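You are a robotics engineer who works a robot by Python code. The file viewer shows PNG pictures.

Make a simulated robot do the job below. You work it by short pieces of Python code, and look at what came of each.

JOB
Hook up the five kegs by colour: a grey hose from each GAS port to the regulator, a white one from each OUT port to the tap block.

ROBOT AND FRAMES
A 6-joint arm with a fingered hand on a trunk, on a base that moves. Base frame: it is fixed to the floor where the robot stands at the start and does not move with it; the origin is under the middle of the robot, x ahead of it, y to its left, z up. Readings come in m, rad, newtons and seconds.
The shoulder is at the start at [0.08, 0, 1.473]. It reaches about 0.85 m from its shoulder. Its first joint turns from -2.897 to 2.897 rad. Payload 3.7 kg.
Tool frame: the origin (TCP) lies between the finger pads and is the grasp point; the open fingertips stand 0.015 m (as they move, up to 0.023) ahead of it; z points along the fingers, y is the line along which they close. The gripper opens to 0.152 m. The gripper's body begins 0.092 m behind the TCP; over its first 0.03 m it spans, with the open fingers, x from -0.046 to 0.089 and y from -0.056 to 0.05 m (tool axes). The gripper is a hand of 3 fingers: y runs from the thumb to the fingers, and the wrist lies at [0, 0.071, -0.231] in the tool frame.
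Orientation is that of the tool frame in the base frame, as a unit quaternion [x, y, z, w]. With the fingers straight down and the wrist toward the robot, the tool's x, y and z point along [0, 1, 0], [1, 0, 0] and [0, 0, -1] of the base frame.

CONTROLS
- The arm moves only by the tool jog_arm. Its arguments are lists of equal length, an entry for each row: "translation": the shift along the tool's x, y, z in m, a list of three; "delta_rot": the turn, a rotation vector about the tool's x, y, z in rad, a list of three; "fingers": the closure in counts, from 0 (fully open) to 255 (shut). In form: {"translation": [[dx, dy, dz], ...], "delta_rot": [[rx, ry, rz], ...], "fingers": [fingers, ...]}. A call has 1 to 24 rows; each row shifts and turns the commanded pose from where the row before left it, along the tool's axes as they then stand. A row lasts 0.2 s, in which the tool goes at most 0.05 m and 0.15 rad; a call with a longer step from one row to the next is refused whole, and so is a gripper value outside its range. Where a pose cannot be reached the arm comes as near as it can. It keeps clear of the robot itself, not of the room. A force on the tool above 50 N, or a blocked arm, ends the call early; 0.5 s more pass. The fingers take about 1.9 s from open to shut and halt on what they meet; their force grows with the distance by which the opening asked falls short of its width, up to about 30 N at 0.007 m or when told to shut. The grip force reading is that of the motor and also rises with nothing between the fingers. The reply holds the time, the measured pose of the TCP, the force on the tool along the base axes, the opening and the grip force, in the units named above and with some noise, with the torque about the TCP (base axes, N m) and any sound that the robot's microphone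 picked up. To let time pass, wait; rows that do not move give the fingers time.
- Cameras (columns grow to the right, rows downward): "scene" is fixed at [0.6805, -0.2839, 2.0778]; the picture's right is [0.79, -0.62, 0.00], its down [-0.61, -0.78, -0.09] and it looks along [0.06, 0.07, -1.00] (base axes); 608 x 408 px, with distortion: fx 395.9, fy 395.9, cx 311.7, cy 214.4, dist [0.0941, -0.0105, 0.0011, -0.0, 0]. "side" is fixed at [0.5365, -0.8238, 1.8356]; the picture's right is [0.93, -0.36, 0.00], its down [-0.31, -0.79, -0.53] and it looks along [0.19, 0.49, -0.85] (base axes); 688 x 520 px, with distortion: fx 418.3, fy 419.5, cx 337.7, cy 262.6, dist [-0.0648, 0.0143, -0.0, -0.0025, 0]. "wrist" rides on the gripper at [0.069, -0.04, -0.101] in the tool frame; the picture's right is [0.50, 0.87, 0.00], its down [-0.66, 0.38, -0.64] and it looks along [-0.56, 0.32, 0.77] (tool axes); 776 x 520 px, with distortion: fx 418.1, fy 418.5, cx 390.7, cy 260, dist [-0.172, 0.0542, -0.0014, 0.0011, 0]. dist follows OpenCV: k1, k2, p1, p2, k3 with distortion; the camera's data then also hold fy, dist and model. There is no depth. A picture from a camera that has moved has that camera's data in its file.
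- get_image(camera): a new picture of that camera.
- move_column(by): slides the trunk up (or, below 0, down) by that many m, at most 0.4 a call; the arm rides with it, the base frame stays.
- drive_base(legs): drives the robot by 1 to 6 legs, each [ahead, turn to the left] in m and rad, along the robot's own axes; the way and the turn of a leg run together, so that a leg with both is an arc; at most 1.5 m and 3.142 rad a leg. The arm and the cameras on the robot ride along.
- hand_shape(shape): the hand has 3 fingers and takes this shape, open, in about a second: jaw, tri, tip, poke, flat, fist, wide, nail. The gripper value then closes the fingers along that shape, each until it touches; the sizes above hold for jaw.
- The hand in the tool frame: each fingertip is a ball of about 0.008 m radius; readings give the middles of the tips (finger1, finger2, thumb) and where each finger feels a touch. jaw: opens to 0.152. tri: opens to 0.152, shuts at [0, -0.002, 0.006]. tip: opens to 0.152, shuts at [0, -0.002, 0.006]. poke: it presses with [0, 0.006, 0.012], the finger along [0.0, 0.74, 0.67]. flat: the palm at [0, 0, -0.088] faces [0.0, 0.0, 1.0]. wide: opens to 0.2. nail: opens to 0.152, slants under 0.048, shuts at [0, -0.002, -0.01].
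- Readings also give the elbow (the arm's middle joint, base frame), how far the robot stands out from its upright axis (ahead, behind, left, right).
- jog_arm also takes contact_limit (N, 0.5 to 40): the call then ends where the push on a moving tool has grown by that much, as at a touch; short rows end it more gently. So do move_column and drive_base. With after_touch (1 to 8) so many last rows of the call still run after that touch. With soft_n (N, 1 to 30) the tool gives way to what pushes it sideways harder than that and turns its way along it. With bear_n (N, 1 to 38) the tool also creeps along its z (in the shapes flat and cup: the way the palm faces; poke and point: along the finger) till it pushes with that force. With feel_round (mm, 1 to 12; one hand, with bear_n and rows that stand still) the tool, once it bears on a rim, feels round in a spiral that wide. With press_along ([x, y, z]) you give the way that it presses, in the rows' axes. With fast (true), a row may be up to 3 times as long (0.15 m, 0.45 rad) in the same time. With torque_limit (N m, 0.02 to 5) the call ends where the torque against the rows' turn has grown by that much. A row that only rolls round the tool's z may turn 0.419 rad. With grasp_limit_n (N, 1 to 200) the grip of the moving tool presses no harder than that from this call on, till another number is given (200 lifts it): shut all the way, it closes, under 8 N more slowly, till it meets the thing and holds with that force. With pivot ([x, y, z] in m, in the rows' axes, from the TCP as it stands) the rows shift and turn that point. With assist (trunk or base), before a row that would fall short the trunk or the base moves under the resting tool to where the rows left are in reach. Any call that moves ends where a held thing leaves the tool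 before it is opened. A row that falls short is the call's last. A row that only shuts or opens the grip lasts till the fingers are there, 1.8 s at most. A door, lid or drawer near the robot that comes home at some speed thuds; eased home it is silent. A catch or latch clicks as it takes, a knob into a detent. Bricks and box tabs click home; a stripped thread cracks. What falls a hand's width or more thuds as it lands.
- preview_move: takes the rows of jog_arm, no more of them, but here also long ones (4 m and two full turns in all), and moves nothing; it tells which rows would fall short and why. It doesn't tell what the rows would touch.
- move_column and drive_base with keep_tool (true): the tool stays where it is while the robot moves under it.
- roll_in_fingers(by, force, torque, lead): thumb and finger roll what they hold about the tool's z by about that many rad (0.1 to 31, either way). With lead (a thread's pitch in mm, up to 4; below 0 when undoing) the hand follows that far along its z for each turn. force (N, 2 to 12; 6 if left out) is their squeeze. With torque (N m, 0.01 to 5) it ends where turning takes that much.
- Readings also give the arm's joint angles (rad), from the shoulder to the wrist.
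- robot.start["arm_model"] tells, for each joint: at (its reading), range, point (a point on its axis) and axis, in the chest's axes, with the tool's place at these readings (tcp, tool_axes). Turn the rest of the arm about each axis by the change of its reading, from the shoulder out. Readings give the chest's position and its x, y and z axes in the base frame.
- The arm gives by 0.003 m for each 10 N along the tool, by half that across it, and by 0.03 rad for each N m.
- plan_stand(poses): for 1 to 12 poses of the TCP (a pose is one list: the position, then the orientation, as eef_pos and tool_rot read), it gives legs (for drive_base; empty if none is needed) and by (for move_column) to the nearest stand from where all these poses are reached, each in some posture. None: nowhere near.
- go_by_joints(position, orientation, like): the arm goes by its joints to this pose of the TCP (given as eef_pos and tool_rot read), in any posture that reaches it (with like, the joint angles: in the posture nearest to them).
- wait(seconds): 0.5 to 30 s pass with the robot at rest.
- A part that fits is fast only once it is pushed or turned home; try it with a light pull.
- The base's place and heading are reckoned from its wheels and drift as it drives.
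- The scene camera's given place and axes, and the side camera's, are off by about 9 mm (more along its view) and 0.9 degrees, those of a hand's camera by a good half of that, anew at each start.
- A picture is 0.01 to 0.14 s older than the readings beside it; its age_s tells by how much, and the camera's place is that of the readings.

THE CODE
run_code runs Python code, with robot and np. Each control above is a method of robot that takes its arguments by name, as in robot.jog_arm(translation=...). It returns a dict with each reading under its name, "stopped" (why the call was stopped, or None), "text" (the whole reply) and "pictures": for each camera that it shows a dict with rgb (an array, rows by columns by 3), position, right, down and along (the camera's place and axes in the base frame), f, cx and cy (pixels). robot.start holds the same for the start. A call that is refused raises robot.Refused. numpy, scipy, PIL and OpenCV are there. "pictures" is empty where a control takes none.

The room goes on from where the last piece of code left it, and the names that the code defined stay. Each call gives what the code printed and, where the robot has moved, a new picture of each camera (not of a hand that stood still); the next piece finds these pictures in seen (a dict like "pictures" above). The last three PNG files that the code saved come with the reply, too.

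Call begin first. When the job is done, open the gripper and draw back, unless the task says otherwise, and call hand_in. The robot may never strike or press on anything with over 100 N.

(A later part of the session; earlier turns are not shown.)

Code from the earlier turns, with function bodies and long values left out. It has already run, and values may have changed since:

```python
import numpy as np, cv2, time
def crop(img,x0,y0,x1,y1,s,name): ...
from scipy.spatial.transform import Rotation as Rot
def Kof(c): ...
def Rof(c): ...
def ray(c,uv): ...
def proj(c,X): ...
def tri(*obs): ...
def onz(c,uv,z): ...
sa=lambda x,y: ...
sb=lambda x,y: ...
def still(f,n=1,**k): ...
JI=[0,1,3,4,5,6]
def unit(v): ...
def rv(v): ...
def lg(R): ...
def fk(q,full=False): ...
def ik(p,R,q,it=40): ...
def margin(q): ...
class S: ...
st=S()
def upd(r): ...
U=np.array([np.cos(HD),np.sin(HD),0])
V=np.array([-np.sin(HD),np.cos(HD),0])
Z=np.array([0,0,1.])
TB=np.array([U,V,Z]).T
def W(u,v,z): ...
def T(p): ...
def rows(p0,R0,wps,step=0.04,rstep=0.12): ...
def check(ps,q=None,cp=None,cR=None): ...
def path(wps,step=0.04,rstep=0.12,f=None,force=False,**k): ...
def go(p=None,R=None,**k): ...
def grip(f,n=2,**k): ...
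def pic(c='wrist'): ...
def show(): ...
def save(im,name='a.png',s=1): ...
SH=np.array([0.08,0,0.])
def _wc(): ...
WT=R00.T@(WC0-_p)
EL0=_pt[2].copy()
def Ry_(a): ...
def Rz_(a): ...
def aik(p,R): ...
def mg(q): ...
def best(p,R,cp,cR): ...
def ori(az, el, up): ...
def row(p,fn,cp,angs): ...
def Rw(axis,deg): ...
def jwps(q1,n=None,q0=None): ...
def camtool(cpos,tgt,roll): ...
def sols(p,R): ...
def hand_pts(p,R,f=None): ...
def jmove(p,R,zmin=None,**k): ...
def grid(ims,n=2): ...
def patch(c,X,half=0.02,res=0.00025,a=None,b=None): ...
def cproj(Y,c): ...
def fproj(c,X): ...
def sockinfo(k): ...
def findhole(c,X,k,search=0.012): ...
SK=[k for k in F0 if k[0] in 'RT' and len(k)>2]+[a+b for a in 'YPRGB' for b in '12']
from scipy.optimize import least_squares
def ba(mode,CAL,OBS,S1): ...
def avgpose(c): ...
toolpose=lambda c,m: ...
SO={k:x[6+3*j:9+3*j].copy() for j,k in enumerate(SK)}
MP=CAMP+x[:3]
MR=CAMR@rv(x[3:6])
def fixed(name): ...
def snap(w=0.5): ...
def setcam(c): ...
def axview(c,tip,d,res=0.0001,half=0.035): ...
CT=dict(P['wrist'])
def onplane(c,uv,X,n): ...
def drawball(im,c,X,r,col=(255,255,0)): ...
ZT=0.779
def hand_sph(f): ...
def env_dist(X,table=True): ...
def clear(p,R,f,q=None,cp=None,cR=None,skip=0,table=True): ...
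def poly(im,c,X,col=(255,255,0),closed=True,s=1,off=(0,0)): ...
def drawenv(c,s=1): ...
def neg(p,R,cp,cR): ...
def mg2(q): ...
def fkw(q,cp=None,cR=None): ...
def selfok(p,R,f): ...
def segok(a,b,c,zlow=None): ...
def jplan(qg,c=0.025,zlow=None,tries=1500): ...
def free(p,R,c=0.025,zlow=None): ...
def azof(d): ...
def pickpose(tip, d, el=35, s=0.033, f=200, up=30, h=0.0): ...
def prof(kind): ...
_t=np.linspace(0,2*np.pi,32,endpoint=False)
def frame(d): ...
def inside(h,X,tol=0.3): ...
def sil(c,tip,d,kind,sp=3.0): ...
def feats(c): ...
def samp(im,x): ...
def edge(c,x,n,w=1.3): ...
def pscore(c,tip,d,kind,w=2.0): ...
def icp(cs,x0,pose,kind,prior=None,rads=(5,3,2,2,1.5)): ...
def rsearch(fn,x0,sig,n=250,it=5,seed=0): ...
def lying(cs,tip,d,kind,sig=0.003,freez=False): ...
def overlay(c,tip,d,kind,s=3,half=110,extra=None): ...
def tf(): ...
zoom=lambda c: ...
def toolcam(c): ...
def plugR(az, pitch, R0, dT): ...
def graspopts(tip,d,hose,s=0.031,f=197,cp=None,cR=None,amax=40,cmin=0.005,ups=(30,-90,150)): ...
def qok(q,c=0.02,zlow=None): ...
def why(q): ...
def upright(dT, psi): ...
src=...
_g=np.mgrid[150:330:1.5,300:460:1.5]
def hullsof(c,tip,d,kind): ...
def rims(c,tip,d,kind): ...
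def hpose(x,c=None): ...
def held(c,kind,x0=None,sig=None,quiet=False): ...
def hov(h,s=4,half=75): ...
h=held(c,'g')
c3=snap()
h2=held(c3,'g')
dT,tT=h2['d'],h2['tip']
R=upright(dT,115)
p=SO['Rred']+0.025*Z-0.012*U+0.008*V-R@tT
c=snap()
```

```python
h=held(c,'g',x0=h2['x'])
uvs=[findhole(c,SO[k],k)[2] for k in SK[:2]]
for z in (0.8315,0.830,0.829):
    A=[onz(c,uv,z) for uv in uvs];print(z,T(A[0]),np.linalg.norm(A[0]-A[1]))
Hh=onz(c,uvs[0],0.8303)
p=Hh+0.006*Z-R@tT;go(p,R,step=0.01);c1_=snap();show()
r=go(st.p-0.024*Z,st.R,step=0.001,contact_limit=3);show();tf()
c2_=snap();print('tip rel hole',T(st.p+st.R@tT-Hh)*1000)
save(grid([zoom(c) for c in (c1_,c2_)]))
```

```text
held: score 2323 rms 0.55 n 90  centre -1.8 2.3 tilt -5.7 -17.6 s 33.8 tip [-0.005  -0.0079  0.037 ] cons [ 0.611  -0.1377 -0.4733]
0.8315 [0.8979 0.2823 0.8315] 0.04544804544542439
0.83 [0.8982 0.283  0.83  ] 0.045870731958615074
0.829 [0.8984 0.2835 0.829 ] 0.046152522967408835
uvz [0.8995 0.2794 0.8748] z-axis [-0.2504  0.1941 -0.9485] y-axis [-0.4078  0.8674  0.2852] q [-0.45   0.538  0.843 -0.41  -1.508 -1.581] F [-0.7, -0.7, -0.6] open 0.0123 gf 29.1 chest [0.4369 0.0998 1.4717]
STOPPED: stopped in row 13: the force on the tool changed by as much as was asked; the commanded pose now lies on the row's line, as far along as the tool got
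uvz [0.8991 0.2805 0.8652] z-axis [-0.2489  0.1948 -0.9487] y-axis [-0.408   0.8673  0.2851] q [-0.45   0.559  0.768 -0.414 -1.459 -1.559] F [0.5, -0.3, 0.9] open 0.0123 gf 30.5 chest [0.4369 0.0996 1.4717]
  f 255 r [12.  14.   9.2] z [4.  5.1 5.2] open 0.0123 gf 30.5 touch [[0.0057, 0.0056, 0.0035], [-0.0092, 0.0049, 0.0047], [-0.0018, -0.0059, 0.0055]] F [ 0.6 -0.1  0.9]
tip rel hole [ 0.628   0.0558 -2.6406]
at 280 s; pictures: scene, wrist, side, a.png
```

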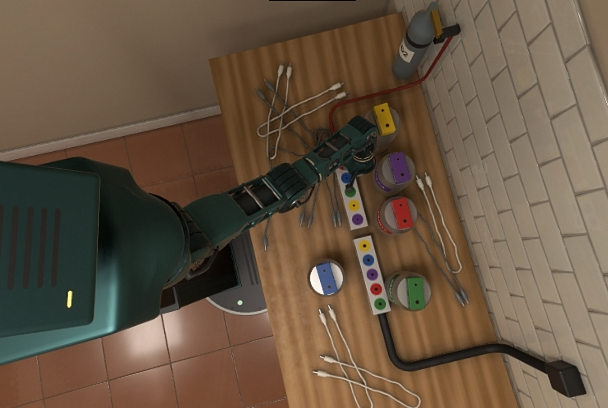

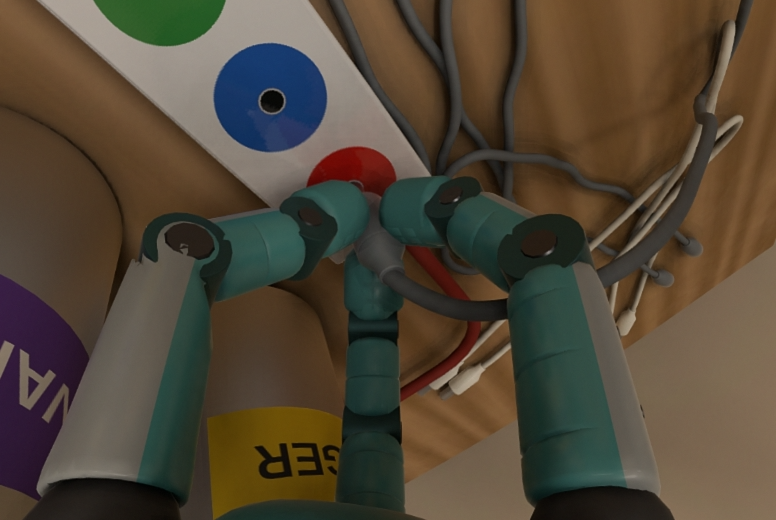

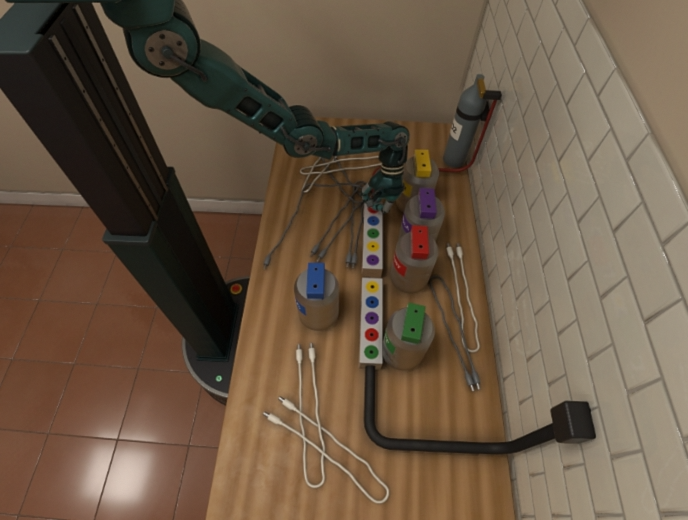

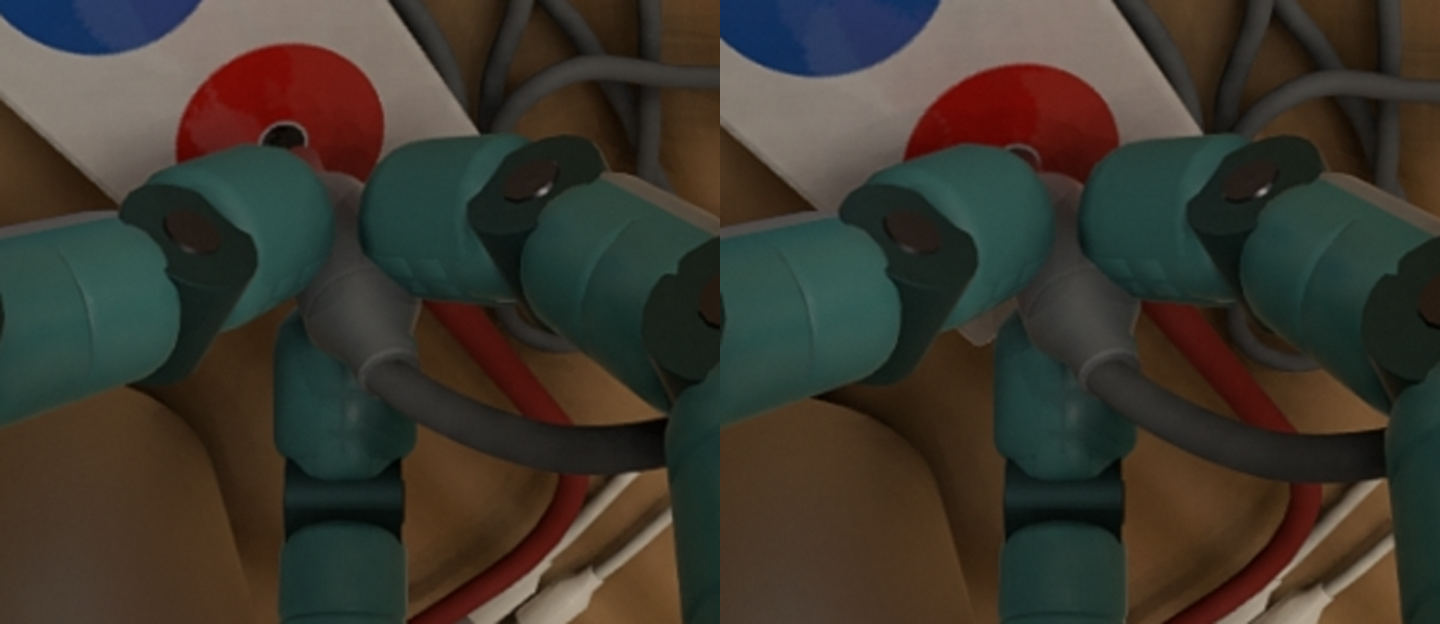

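```python
def step(dv,n=1,hold=3,**k):
    d=(st.R.T@dv/n).tolist()
    return upd(robot.jog_arm(translation=[d]*n+[[0,0,0]]*hold,delta_rot=[[0,0,0]]*(n+hold),fingers=[st.f]*(n+hold),**k))
def mF(): return T(st.r.get('mean force',st.r['wrist_force']))
for i in range(14):
    r=step(-0.0015*Z);F_=mF();print(i,(T(st.p+st.R@tT-Hh)*1000).round(1),F_.round(1),T(r['wrist_torque']).round(2))
    if F_[2]>14 or r['stopped']: break
c=snap();tf();print(r['text']);save(zoom(c))
```

```text
0 [ 0.3  0.8 -2.8] [ 1.  -0.5  3. ] [-0.01 -0.08  0.  ]
1 [ 0.9  1.5 -4.4] [2.2 0.2 2.1] [ 0.   -0.1  -0.01]
2 [ 0.7  1.  -5.6] [ 1.7 -0.6  2.7] [-0.02 -0.08 -0.02]
3 [ 1.5  1.1 -7.1] [ 1.5 -0.7  4.3] [-0.02 -0.06  0.01]
4 [-0.1  0.4 -7.7] [ 2.  -0.6  2.4] [-0.01 -0.12 -0.01]
5 [ 0.8  1.2 -9.4] [ 1.6 -0.5  4.5] [-0.   -0.09  0.02]
6 [  1.    1.  -10.8] [ 2.  -0.6  5.5] [-0.06 -0.09  0.  ]
7 [  0.2   0.6 -11.6] [ 0.9 -0.8  8. ] [-0.04 -0.05 -0.02]
8 [  0.5   0.8 -12. ] [ 0.9 -1.   9.3] [ 0.02 -0.05 -0.02]
9 [  1.7  -0.4 -12.9] [ 0.2 -0.2 10.8] [ 0.01 -0.05  0.  ]
  >> heard: snap
10 [  0.3   1.4 -16. ] [ 0.3 -0.1  9.6] [-0.   -0.04  0.04]
11 [  1.3   0.2 -16.4] [ 0.3 -1.1  9.7] [-0.01 -0.05  0.  ]
12 [  1.4   0.6 -17.1] [-0.3 -0.  11.8] [ 0.05 -0.03 -0.02]
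13 [  1.6   0.7 -17.5] [-0.8  0.1 16.1] [-0.03 -0.06  0.02]
  f 255 r [11.5 15.3  9.3] z [4.2 4.4 3.8] open 0.014 gf 29.8 touch [[0.0058, 0.0042, 0.0036], [-0.0091, 0.0055, 0.0041], [-0.0011, -0.0056, 0.0047]] F [-1.   0.  15.6]
time: 298.4
eef_pos: [0.9363, -0.1107, 0.8502]
tool_rot: [-0.02, 0.987, 0.141, -0.071]
wrist_force: [-0.9, -0.2, 15.9]
mean force: [-0.72, 0.47, 16.13]
wrist_torque: [-0.05, -0.04, 0.02]
opening: 0.0131
grip_force: 30.7
shape: jaw
fingertips: [[0.0097, 0.0061, 0.0042], [-0.0125, 0.0064, 0.0051], [-0.0003, -0.0092, 0.0052]]
touch: [[0.006, 0.0048, 0.0031], [-0.009, 0.006, 0.0038], [-0.0011, -0.0063, 0.0059]]
joint angles: [-0.452, 0.614, 0.0, 0.593, -0.426, -1.351, -1.506]
elbow: [0.7372, -0.1128, 1.2138]
joints allow a turn about the tool's z of: [0.0, -1.222]
trunk travel left (down, up): [-0.833, 0.007]
robot x, y, heading: [0.4433, -0.0835, -0.43]
stands out: [0.545, 0.268, 0.304, 0.304]
chest position: [0.4378, -0.086, 1.4721]
chest axes: [[0.9111, -0.4122, 0.0019], [0.4122, 0.9111, 0.0006], [-0.002, 0.0002, 1.0]]
at 299 s; pictures: scene, wrist, side, a.png
```

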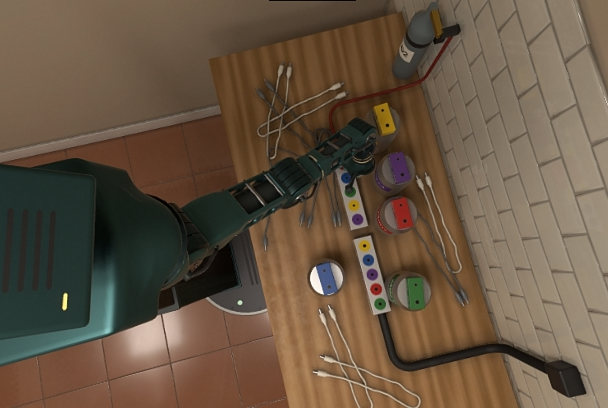

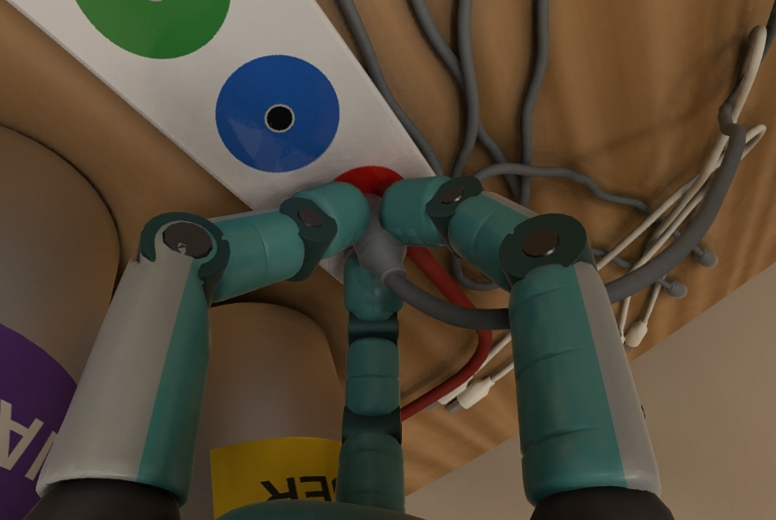

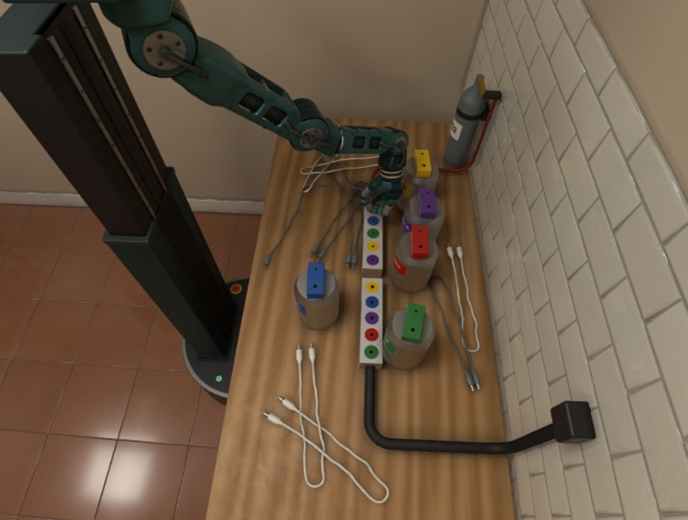

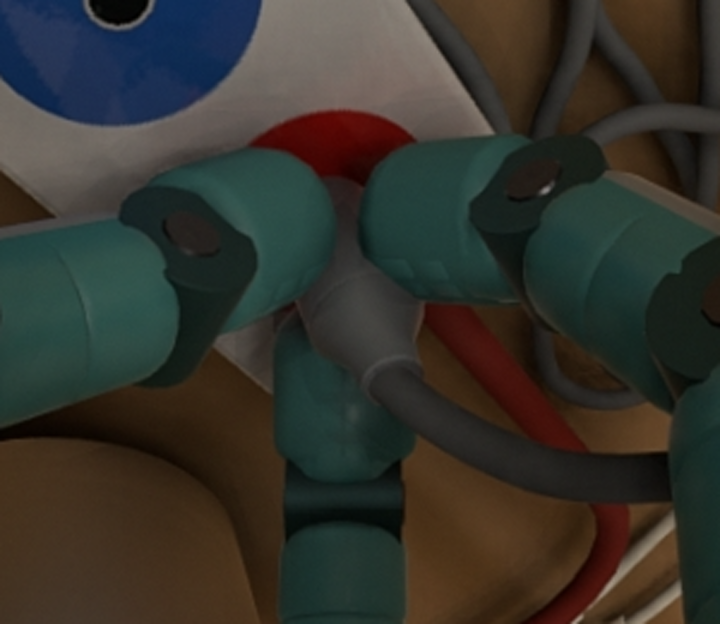

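```python
for i in range(8):
    r=step(0.0012*Z);F_=mF();print(i,(T(st.p+st.R@tT-Hh)*1000).round(1),F_.round(1))
    if F_[2]<-2.5: break
r=step(-0.0008*Z);print(mF())
grip(200,3);c1_=snap();tf()
go(st.p-0.045*st.R[:,2]+0.02*Z,step=0.01,contact_limit=4);c2_=snap()
save(grid([c1_['rgb'],c2_['rgb']]))
```

```text
0 [  1.4   0.9 -17.6] [-0.7  0.2 14.3]
1 [  1.3   0.9 -17.3] [0.  0.5 9. ]
2 [  1.2   1.  -17.1] [1.2 0.6 6.1]
3 [  1.2   0.8 -17. ] [1.7 0.5 3.3]
4 [  1.    0.7 -16.9] [2.6 1.  1.1]
5 [  1.    0.6 -16.7] [ 1.8  1.6 -1.5]
6 [  0.9   0.6 -16.6] [ 2.   2.2 -3.8]
[ 1.54    1.8486 -1.8   ]
  f 200 r [24.1 23.8 24.1] z [5.9 5.7 6. ] open 0.0324 gf 0.0 touch [None, None, [-0.0048, -0.026, 0.015]] F [-0.8  0.5  2.1]
at 315 s; pictures: scene, wrist, side, a.png
```

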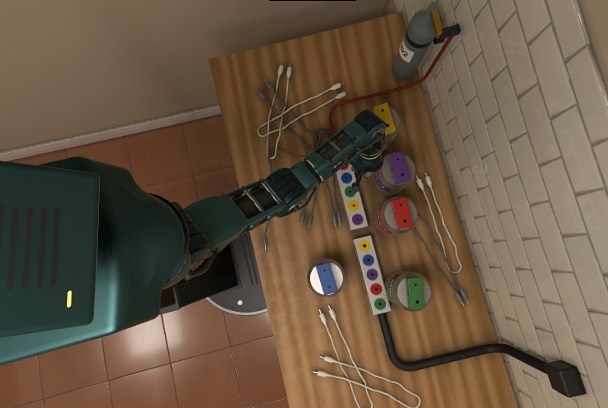

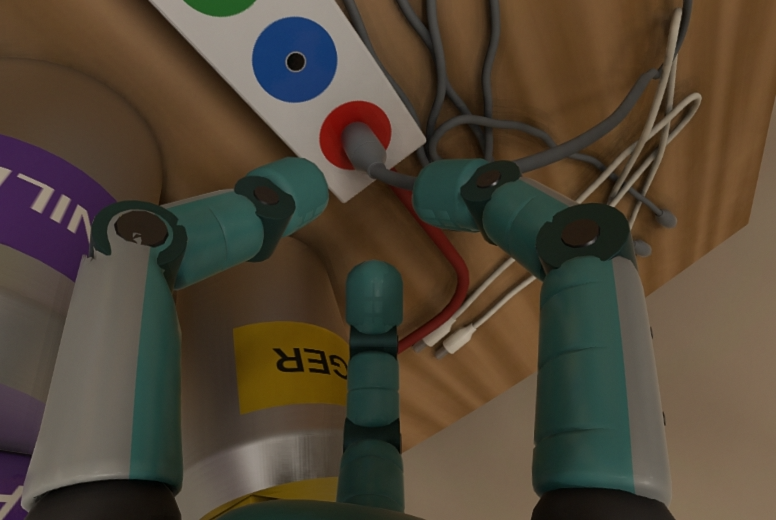

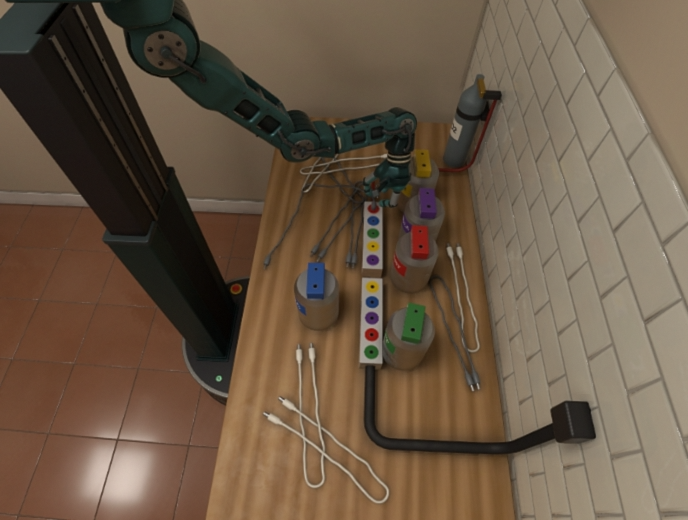

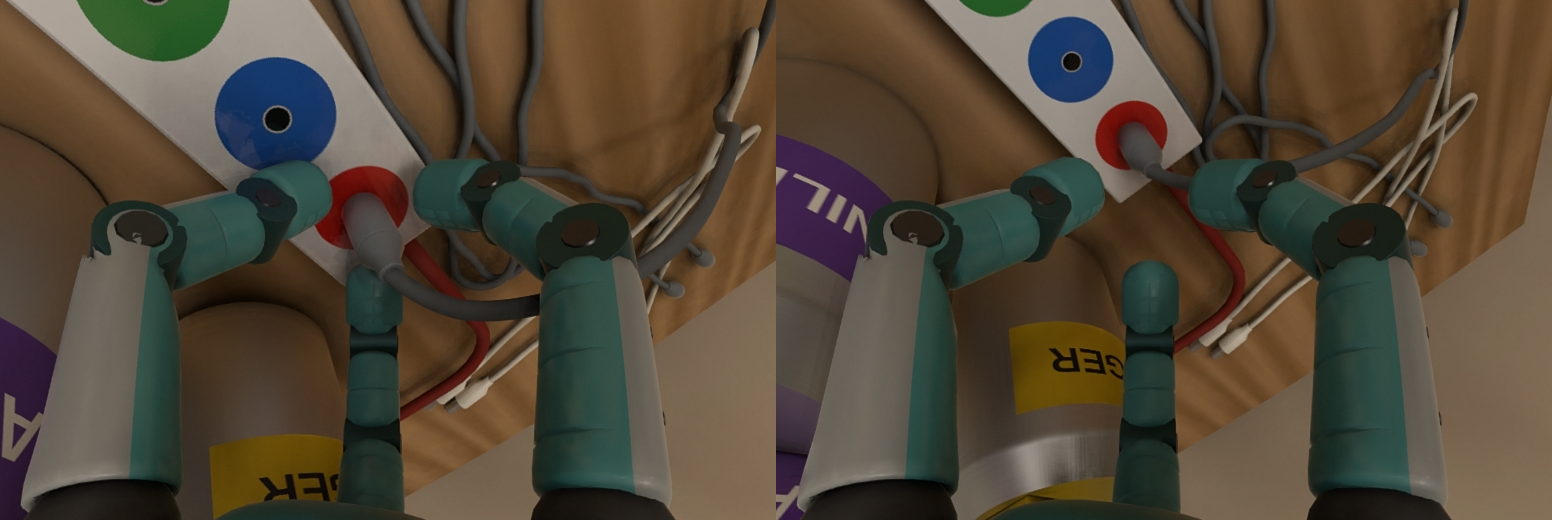

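```python
src=r'''
def ortho(c,u0=0.45,u1=1.25,v0=-0.72,v1=0.78,res=0.001,z=0.783,gridl=True):
    us=np.arange(u1,u0,-res);vs=np.arange(v1,v0,-res);A,B=np.meshgrid(vs,us)
    X=B[...,None]*U+A[...,None]*V+z*Z;Y=(X-c['position'])@Rof(c);uv=cproj(Y,c).astype(np.float32)
    uv[(Y[...,2]<0.01)|(np.hypot(Y[...,0],Y[...,1])>1.35*Y[...,2])]=-9
    im=cv2.remap(c['rgb'],uv[...,0],uv[...,1],cv2.INTER_CUBIC)
    if gridl: marks(im,u0,u1,v0,v1,res)
    return im
def marks(im,u0,u1,v0,v1,res):
    for u in np.arange(np.ceil(u0*10-1e-6)/10,u1,0.1):
        y=int(round((u1-u)/res));cv2.putText(im,'%.1f'%u,(2,y+4),0,0.45,(0,255,255))
        for v in np.arange(np.ceil(v0*10-1e-6)/10,v1,0.1): cv2.drawMarker(im,(int(round((v1-v)/res)),y),(0,255,255),0,7)
    for v in np.arange(np.ceil(v0*10-1e-6)/10,v1,0.1): cv2.putText(im,'%.1f'%v,(int((v1-v)/res)-12,14),0,0.45,(0,255,255))
def avgpic(name,n=4):
    L=[fixed(name) for i in range(n)];c=L[0];c['rgb']=np.mean([l['rgb'] for l in L],0).astype(np.uint8);return c
def baseu(u,**k):
    du=u-T(st.cp)[0]
    if abs(du)>0.01: upd(robot.drive_base(legs=[[float(du),0]],**k))
'''
exec(src);open('lib6.py','w').write(src+'''
def step(dv,n=1,hold=3,**k):
    d=(st.R.T@dv/n).tolist()
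    return upd(robot.jog_arm(translation=[d]*n+[[0,0,0]]*hold,delta_rot=[[0,0,0]]*(n+hold),fingers=[st.f]*(n+hold),**k))
def mF(): return T(st.r.get('mean force',st.r['wrist_force']))
''')
go(W(0.84,0.29,0.98),upright(np.array([0,0,1.]),140),step=0.03)
baseu(0.12);show()
save(ortho(avgpic('scene')),'a.png');save(ortho(avgpic('side')),'b.png')
```

```text
uvz [0.5246 0.2934 0.9796] z-axis [ 0.0004  0.0028 -1.    ] y-axis [-0.7641  0.6451  0.0015] q [-0.724  0.197  1.759 -0.703 -1.77  -1.93 ] F [0.1, 0.0, 0.3] open 0.0317 gf 0.0 chest [0.1203 0.1036 1.4722]
at 319 s; pictures: scene, wrist, side, a.png, b.png
```

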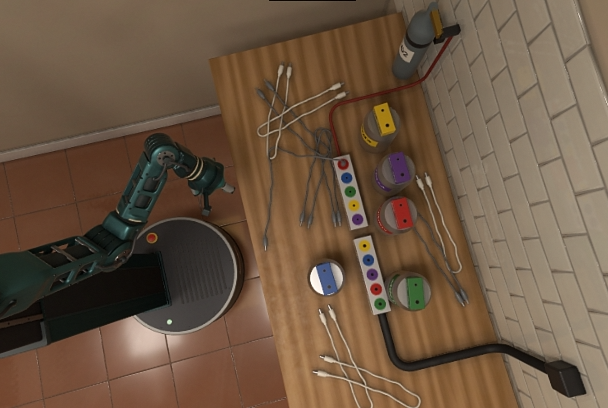

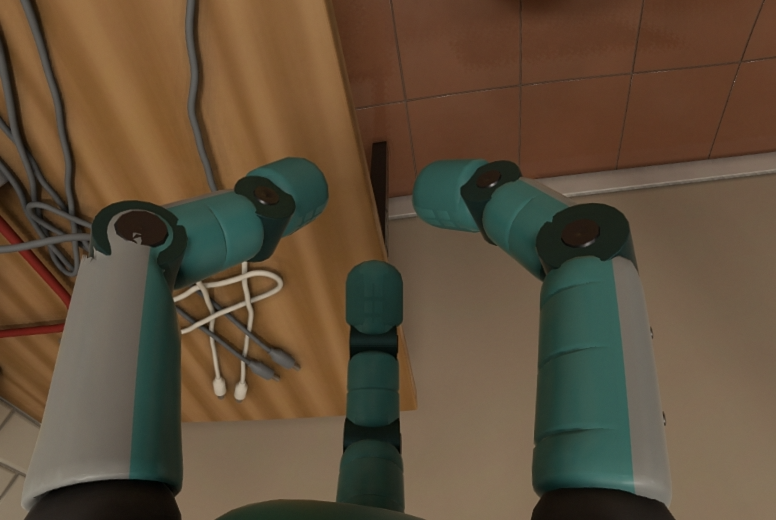

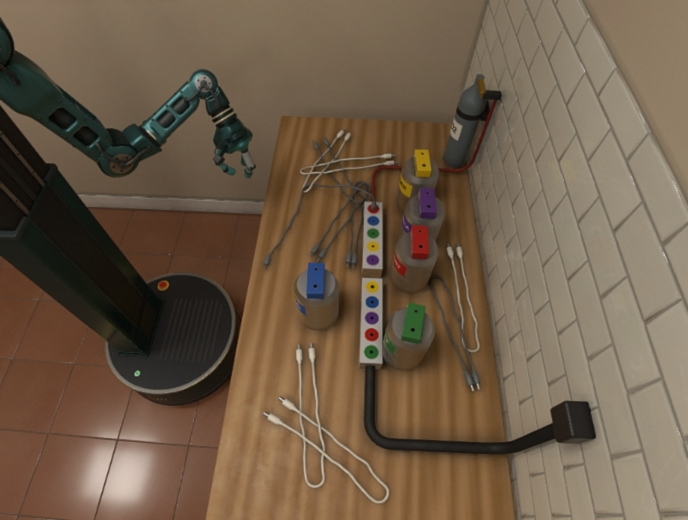

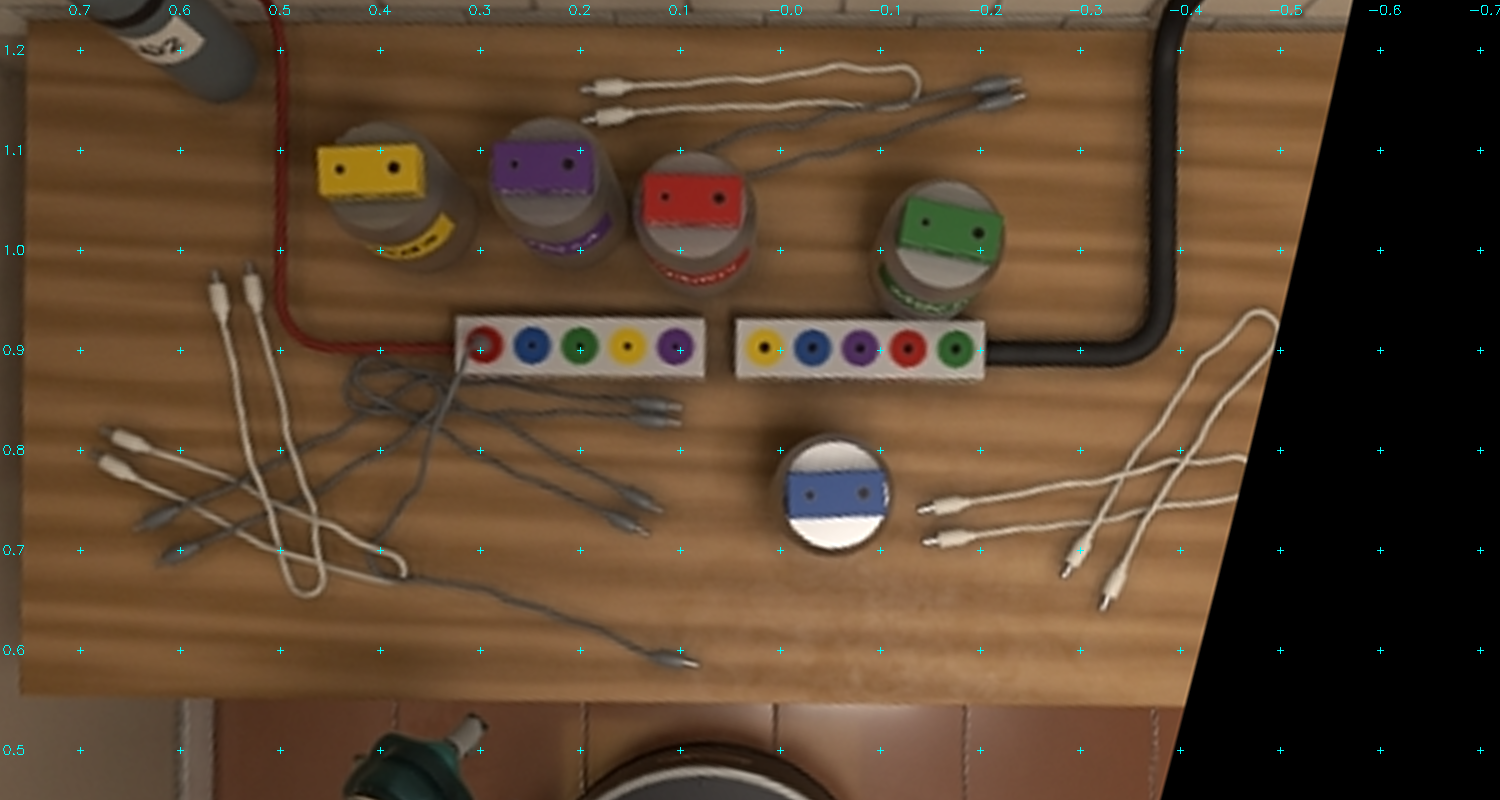

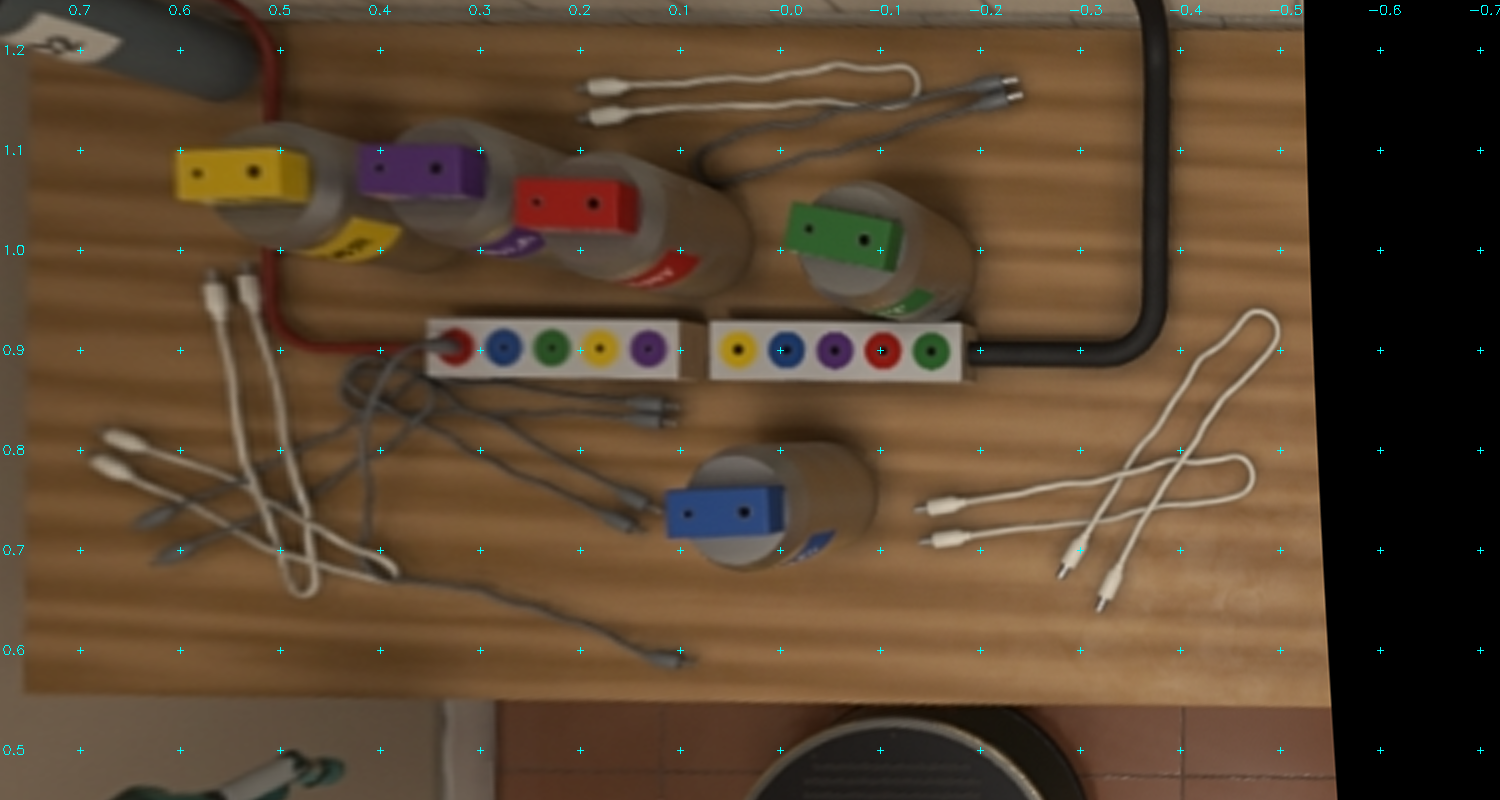

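```python
src=r'''
if 'CR' not in globals(): CR=np.eye(3);Ct=np.zeros(3)
def upd(r):
    st.r=r; st.p=CR@np.array(r['eef_pos'])+Ct; st.R=CR@Rot.from_quat(r['tool_rot']).as_matrix()
    st.q=np.array(r['joint angles'])[JI]; st.cp=CR@np.array(r['chest position'])+Ct; st.cR=CR@np.array(r['chest axes']).T
    if r.get('stopped'): print('STOPPED:',r['stopped'][:75])
    for l in r['text'].split('\n'):
        if l.startswith('heard') or 'bump' in l: print('  >>',l);st.heard=getattr(st,'heard','')+l
    return r
def snap(w=0.5):
    r=upd(robot.wait(seconds=w)); c=dict(pic('wrist'))
    for k in ('right','down','along'): c[k]=CR@c[k]
    c['position']=CR@c['position']+Ct
    c['p']=st.p.copy();c['R']=st.R.copy();c['q']=st.q.copy();c['tips']=np.array(r['fingertips']);c['cp']=st.cp.copy();c['cR']=st.cR.copy()
    p,R=avgpose(c);c['p']=p;c['R']=R;st.p=p.copy();st.R=R.copy()
    setcam(c);st.c=c;return c
def correct(dR,dt):
    global CR,Ct
    CR=dR@CR;Ct=dR@Ct+dt;st.p=dR@st.p+dt;st.R=dR@st.R;st.cp=dR@st.cp+dt;st.cR=dR@st.cR
def vert(phi): return ori(phi,90,30)
def hd(az): return np.cos(np.radians(az))*U+np.sin(np.radians(az))*V
def heading(): return np.radians(azof(st.cR[:,0]))
def lookpose(X,R,dist,uv=(388,150)):
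    d=ray(CT,uv)[1];return X-R@(MP+dist*d)
FILLED={'Rred'}
def holes(c,keys=None,search=0.008,shift=np.zeros(3),qmin=0.55):
    out={}
    for k in keys or SK:
        if k in FILLED: continue
        X=SO[k]+shift;Y=(X-c['position'])@Rof(c)
        if Y[2]<0.05 or np.hypot(Y[0],Y[1])>1.2*Y[2]: continue
        uv=fproj(c,X)
        if not(14<uv[0]<762 and 14<uv[1]<506): continue
        Y,q,uv=findhole(c,X,k,search)
        if q>qmin: out[k]=(Y,uv)
    return out
def reloc(cs,search=0.022):
    cs=cs if isinstance(cs,list) else [cs]
    Ob=[(k,Y) for c in cs for k,(Y,uv) in holes(c,search=search).items()]
    A=np.array([Y for k,Y in Ob]);B=np.array([SO[k] for k,Y in Ob]);ok=np.linalg.norm((B-A)-np.median(B-A,0),axis=1)<0.007
    for it in range(2):
        a,b=A[ok].mean(0),B[ok].mean(0);a_,b_=A[ok]-a,B[ok]-b
        th=np.arctan2(np.cross(a_,b_)[:,2].sum(),(a_*b_)[:,:2].sum()+0.002);dR=Rw(Z,np.degrees(th));dt=b-dR@a;dt[2]=0
        e=np.linalg.norm(A@dR.T+dt-B,axis=1);n=ok.sum();ok=e<0.003
    print('reloc n',n,'of',len(A),'shift',(T(b-a)*1000).round(1),'turn %.2f deg'%np.degrees(th),'res %.1f'%(1000*e[ok].mean()))
    if n>=3: correct(dR,dt)
def tuck():
    qg=np.array([0,0.15,2.25,-0.6,-1.7,-2.0 if st.q[5]<0.5 else 2.0]);qg[3]*=1 if qg[5]<0 else -1
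    free(*fkw(qg),c=0.02)
def stand(u,v):
    b=T(st.cp)
    if abs(v-b[1])>0.015:
        if st.cp[2]<1.46: upd(robot.move_column(by=float(1.473-st.cp[2])))
        tuck()
        if b[0]>0.30: upd(robot.drive_base(legs=[[float(0.28-b[0]),0]]))
        b=T(st.cp);a=-np.pi/2-heading()
        upd(robot.drive_base(legs=[[0,float(a)],[float(b[1]-v),0]]))
        upd(robot.drive_base(legs=[[0,float(-heading())]]))
    baseu(u);print('stand',T(st.cp),'heading %.1f'%np.degrees(heading()))
BU=np.arange(0.08,0.561,0.04);BZ=np.array([1.473,1.42,1.37,1.32,1.27])
def cpof(bu,bz):
    h=st.cR[:,0].copy();h[2]=0;cp=st.cp+h*(bu-T(st.cp)[0])/(h@U);cp[2]=bz;return cp
def armok(p,R,q,cp):
    el=cp+st.cR@(SH+Rz_(q[0])@Ry_(q[1])@(EL0-SH));w=p+R@WT
    X=np.array([el+(w-el)*t for t in (0,.3,.6)]);d=env_dist(X)[0].min(0)-[0.068,0.055,0.045]
    if d.min()<ARMC: return False
    H=hand_sph(200);X=np.vstack([p+H[:,:3]@R.T,el]);Y=(X-cp)@st.cR
    return (np.hypot(np.maximum(Y[:,0]+0.055,0),np.maximum(np.abs(Y[:,1])-0.12,0))-np.r_[H[:,3],0.068]).min()>0.05 and np.hypot(*((w-cp)@st.cR-SH)[:2])>0.11
ARMC=0.03
def feas(p,R,cp,m=0.07):
    q=neg(p,R,cp,st.cR)
    return q if mg2(q)>m and armok(p,R,q,cp) else None
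def run_len(ps,cp,q0,m=0.07):
    n=0;mm=9
    for p,R in ps:
        q=feas(p,R,cp,m)
        if q is None or np.abs(q-q0).max()>0.7: break
        n+=1;q0=q;mm=min(mm,mg2(q))
    return n,mm
def shift_ok(p,R,cpa,cpb,q):
    for t in np.linspace(0,1,int(np.linalg.norm(cpb-cpa)/0.025)+2)[1:]:
        q2=feas(p,R,cpa+(cpb-cpa)*t,0.03)
        if q2 is None or np.abs(q2-q).max()>0.7: return None
        q=q2
    return q
def plan_carry(ps,p,R,cp,q,m=0.07):
    plan=[];i=0
    while i<len(ps):
        n,mm=run_len(ps[i:],cp,q,m);best=(n+min(mm,0.25)*2+1.5*(i+n==len(ps))*(mm>0.12),n,None,q)
        if not(i+n==len(ps) and mm>0.1):
            for bu in BU:
                for bz in BZ:
                    c2=cpof(bu,bz);q2=feas(p,R,c2,0.04)
                    if q2 is None: continue
                    n2,mm2=run_len(ps[i:],c2,q2,m);sc=n2+min(mm2,0.25)*2-0.3-np.linalg.norm(c2-cp)-(1.473-bz)+1.5*(i+n2==len(ps))*(mm2>0.12)
                    if n2>0 and sc>best[0]:
                        a=np.r_[c2[:2],cp[2]];b=np.r_[cp[:2],c2[2]]
                        for mid,order in ((a,'bz'),(b,'zb')):
                            qa=shift_ok(p,R,cp,mid,q);qb=None if qa is None else shift_ok(p,R,mid,c2,qa)
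                            if qb is not None: best=(sc,n2,(c2,order),qb);break
        _,n,mv,q=best
        if n==0: return None,i
        if mv: cp=mv[0]
        if i+n<len(ps) and n>3: n-=1
        plan.append((mv,i,i+n));i+=n;p,R=ps[i-1];q=neg(p,R,cp,st.cR)
    return plan,cp
def do_shift(c2,order,keep=True):
    for o in order:
        if o=='b':
            du=float((c2-st.cp)@st.cR[:,0])
            if abs(du)>0.008: upd(robot.drive_base(legs=[[du,0]],keep_tool=keep))
        elif abs(c2[2]-st.cp[2])>0.008: upd(robot.move_column(by=float(c2[2]-st.cp[2]),keep_tool=keep))
def carry(wps,step=0.025,rstep=0.1,cmin=0.004,also=(),dry=False,**k):
    tr,dr,ps=rows(st.p,st.R,list(wps),step,rstep);n=len(ps)
    if cmin is not None:
        cl=[clear(p,R,st.f,skip=1) for p,R in ps];j=int(np.argmin([c[0] for c in cl]))
        if cl[j][0]<cmin: raise Exception('carry not clear at %s %s'%(T(ps[j][0]),cl[j]))
    if len(also): ps=ps+rows(*ps[-1],list(also),step,rstep)[2]
    plan,cp=plan_carry(ps,st.p,st.R,st.cp.copy(),st.q.copy())
    if plan is None: raise Exception('carry out of reach at %d of %d: %s %s'%(cp,len(ps),T(ps[cp][0]),neg(*ps[cp],st.cp,st.cR)))
    if dry: return plan
    for mv,i,j in plan:
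        if i>=n and not mv: continue
        if mv: do_shift(*mv);print('  stand ->',T(st.cp).round(3))
        if i<n:
            r=path(ps[i:min(j,n)],step=step*1.2,rstep=min(rstep*1.2,0.149),**k)
            if r['stopped']: return False
        if j>=n and i>=n: break
    return True
def beststand(poses,m=0.08):
    out=[]
    for bu in BU:
        for bz in BZ:
            cp=cpof(bu,bz);Q=[feas(p,R,cp,m) for p,R in poses]
            if all(q is not None for q in Q) and all(np.abs(a-b).max()<2.5 for a,b in zip(Q,Q[1:])):
                out.append((min(0.3,min(mg2(q) for q in Q))-0.3*np.linalg.norm(cp-st.cp)-0.7*(1.473-bz),cp))
    if not out: return None
    return max(out,key=lambda o:o[0])
def goto(p,R,also=(),c=0.02,zlow=None):
    # empty hand: choose a stand, move there with the hand high if needed, then go by the joints
    poses=[(p,R)]+list(also)
    if not all(feas(a,b,st.cp,0.1) is not None for a,b in poses):
        b=beststand(poses)
        if b is None: raise Exception('no stand')
        cp=b[1];done=False
        for mid,order in ((np.r_[cp[:2],st.cp[2]],'bz'),(np.r_[st.cp[:2],cp[2]],'zb')):
            qa=shift_ok(st.p,st.R,st.cp,mid,st.q)
            if qa is not None and shift_ok(st.p,st.R,mid,cp,qa) is not None: do_shift(cp,order);done=True;break
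        if not done:
            if st.cp[2]<1.46: do_shift(np.r_[st.cp[:2],1.473],'z',False)
            tuck();do_shift(cp,'b',False)
            if cp[2]<1.46:
                H=hand_sph(st.f);low=clear(st.p+(cp[2]-st.cp[2])*Z,st.R,st.f,st.q,cp,st.cR)[0]
                if low<0.03: raise Exception('column would come too low')
                do_shift(cp,'z',False)
        print('  stand ->',T(st.cp).round(3))
    return free(p,R,c=c,zlow=zlow)
'''
exec(src);open('lib7.py','w').write(src)
qg=np.array([0,0.15,2.25,-0.6,-1.7,-2.0]);p,R=fkw(qg);print(T(p-st.cp),p[2],T(R[:,2]))
stand(0.40,0.35)
R=vert(-150);goto(lookpose(W(0.92,0.15,0.83),R,0.42,(388,170)),R);grip(60);c=snap();reloc(c)
```

```text
[ 0.4889 -0.0535 -0.365 ] 1.107209067160723 [ 0.4393  0.0706 -0.8955]
stand [0.401  0.3522 1.4736] heading 1.1
  stand -> [0.554 0.357 1.472]
reloc n 9 of 9 shift [3.7 5.4 0. ] turn 0.40 deg res 0.5
at 355 s; pictures: scene, wrist, side
```

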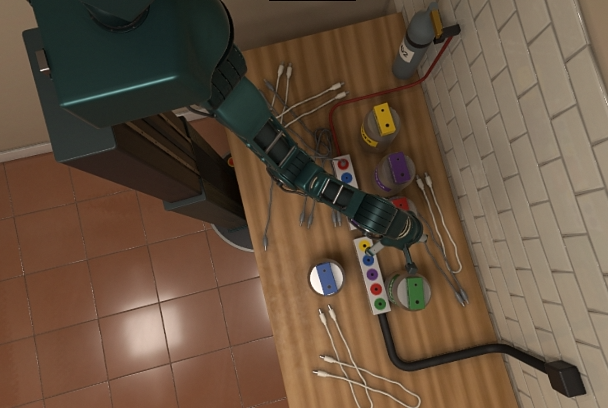

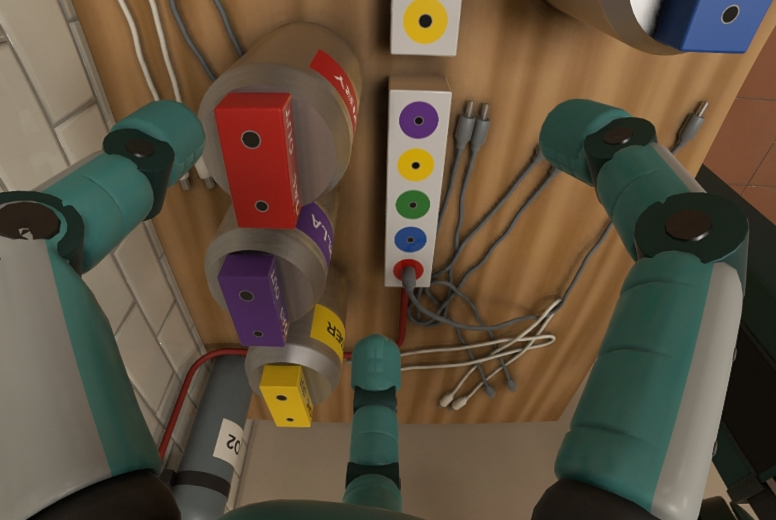

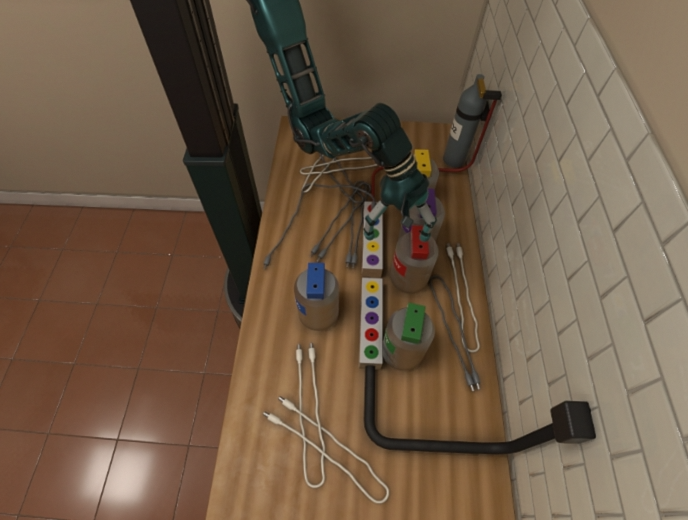

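```python
BU=np.array([0.08,0.12,0.16,0.2,0.24,0.28,0.32,0.36,0.4,0.44,0.47,0.5])
for q2,q4 in ((0.15,2.25),(0.3,2.4),(0.2,2.5),(0.5,2.4)):
    p,R=fkw(np.array([0,q2,q4,-0.6,-1.8,-2.0]));print(T(p-st.cp),p[2],T(R[:,2]))
s7=open('lib7.py').read().replace("[0,0.15,2.25,-0.6,-1.7,","[0,0.25,2.45,-0.6,-1.8,").replace("BU=np.arange(0.08,0.561,0.04)","BU=np.array([0.08,0.12,0.16,0.2,0.24,0.28,0.32,0.36,0.4,0.44,0.47,0.5])").replace("FILLED={'Rred'}","if 'FILLED' not in globals(): FILLED=set()")
open('lib7.py','w').write(s7);exec(s7)
upd(robot.drive_base(legs=[[-0.16,0]]))
def topview(u,v,dist=0.3,az=None):
    # camera looking nearly straight down on (u,v)
    best=None
    for roll in range(-180,180,15):
        p,R=camtool(W(u-0.05,v,ZT+dist),W(u,v,ZT),roll);q=feas(p,R,st.cp,0.08)
        if q is not None and qok(q,0.03):
            sc=np.abs(q-st.q).sum()
            if best is None or sc<best[0]: best=(sc,p,R)
    if best is None: raise Exception('no top view')
    free(best[1],best[2]);return snap()
grip(0)
c1_=topview(0.80,0.52,0.33);c2_=topview(0.80,0.28,0.33)
save(ortho(c1_,0.58,1.04,0.28,0.74,0.0005),'a.png');save(ortho(c2_,0.58,1.0,0.05,0.52,0.0005),'b.png')
```

```text
[ 0.4712 -0.0349 -0.3763] 1.0951135058254693 [ 0.3644  0.1046 -0.9254]
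[ 0.5193 -0.0337 -0.2678] 1.2036275738959328 [ 0.6214  0.111  -0.7756]
[ 0.4871 -0.0345 -0.2796] 1.191793393271386 [ 0.6214  0.111  -0.7756]
[ 0.5637 -0.0326 -0.1753] 1.296056726353006 [ 0.763   0.1145 -0.6362]
at 372 s; pictures: scene, wrist, side, a.png, b.png
```

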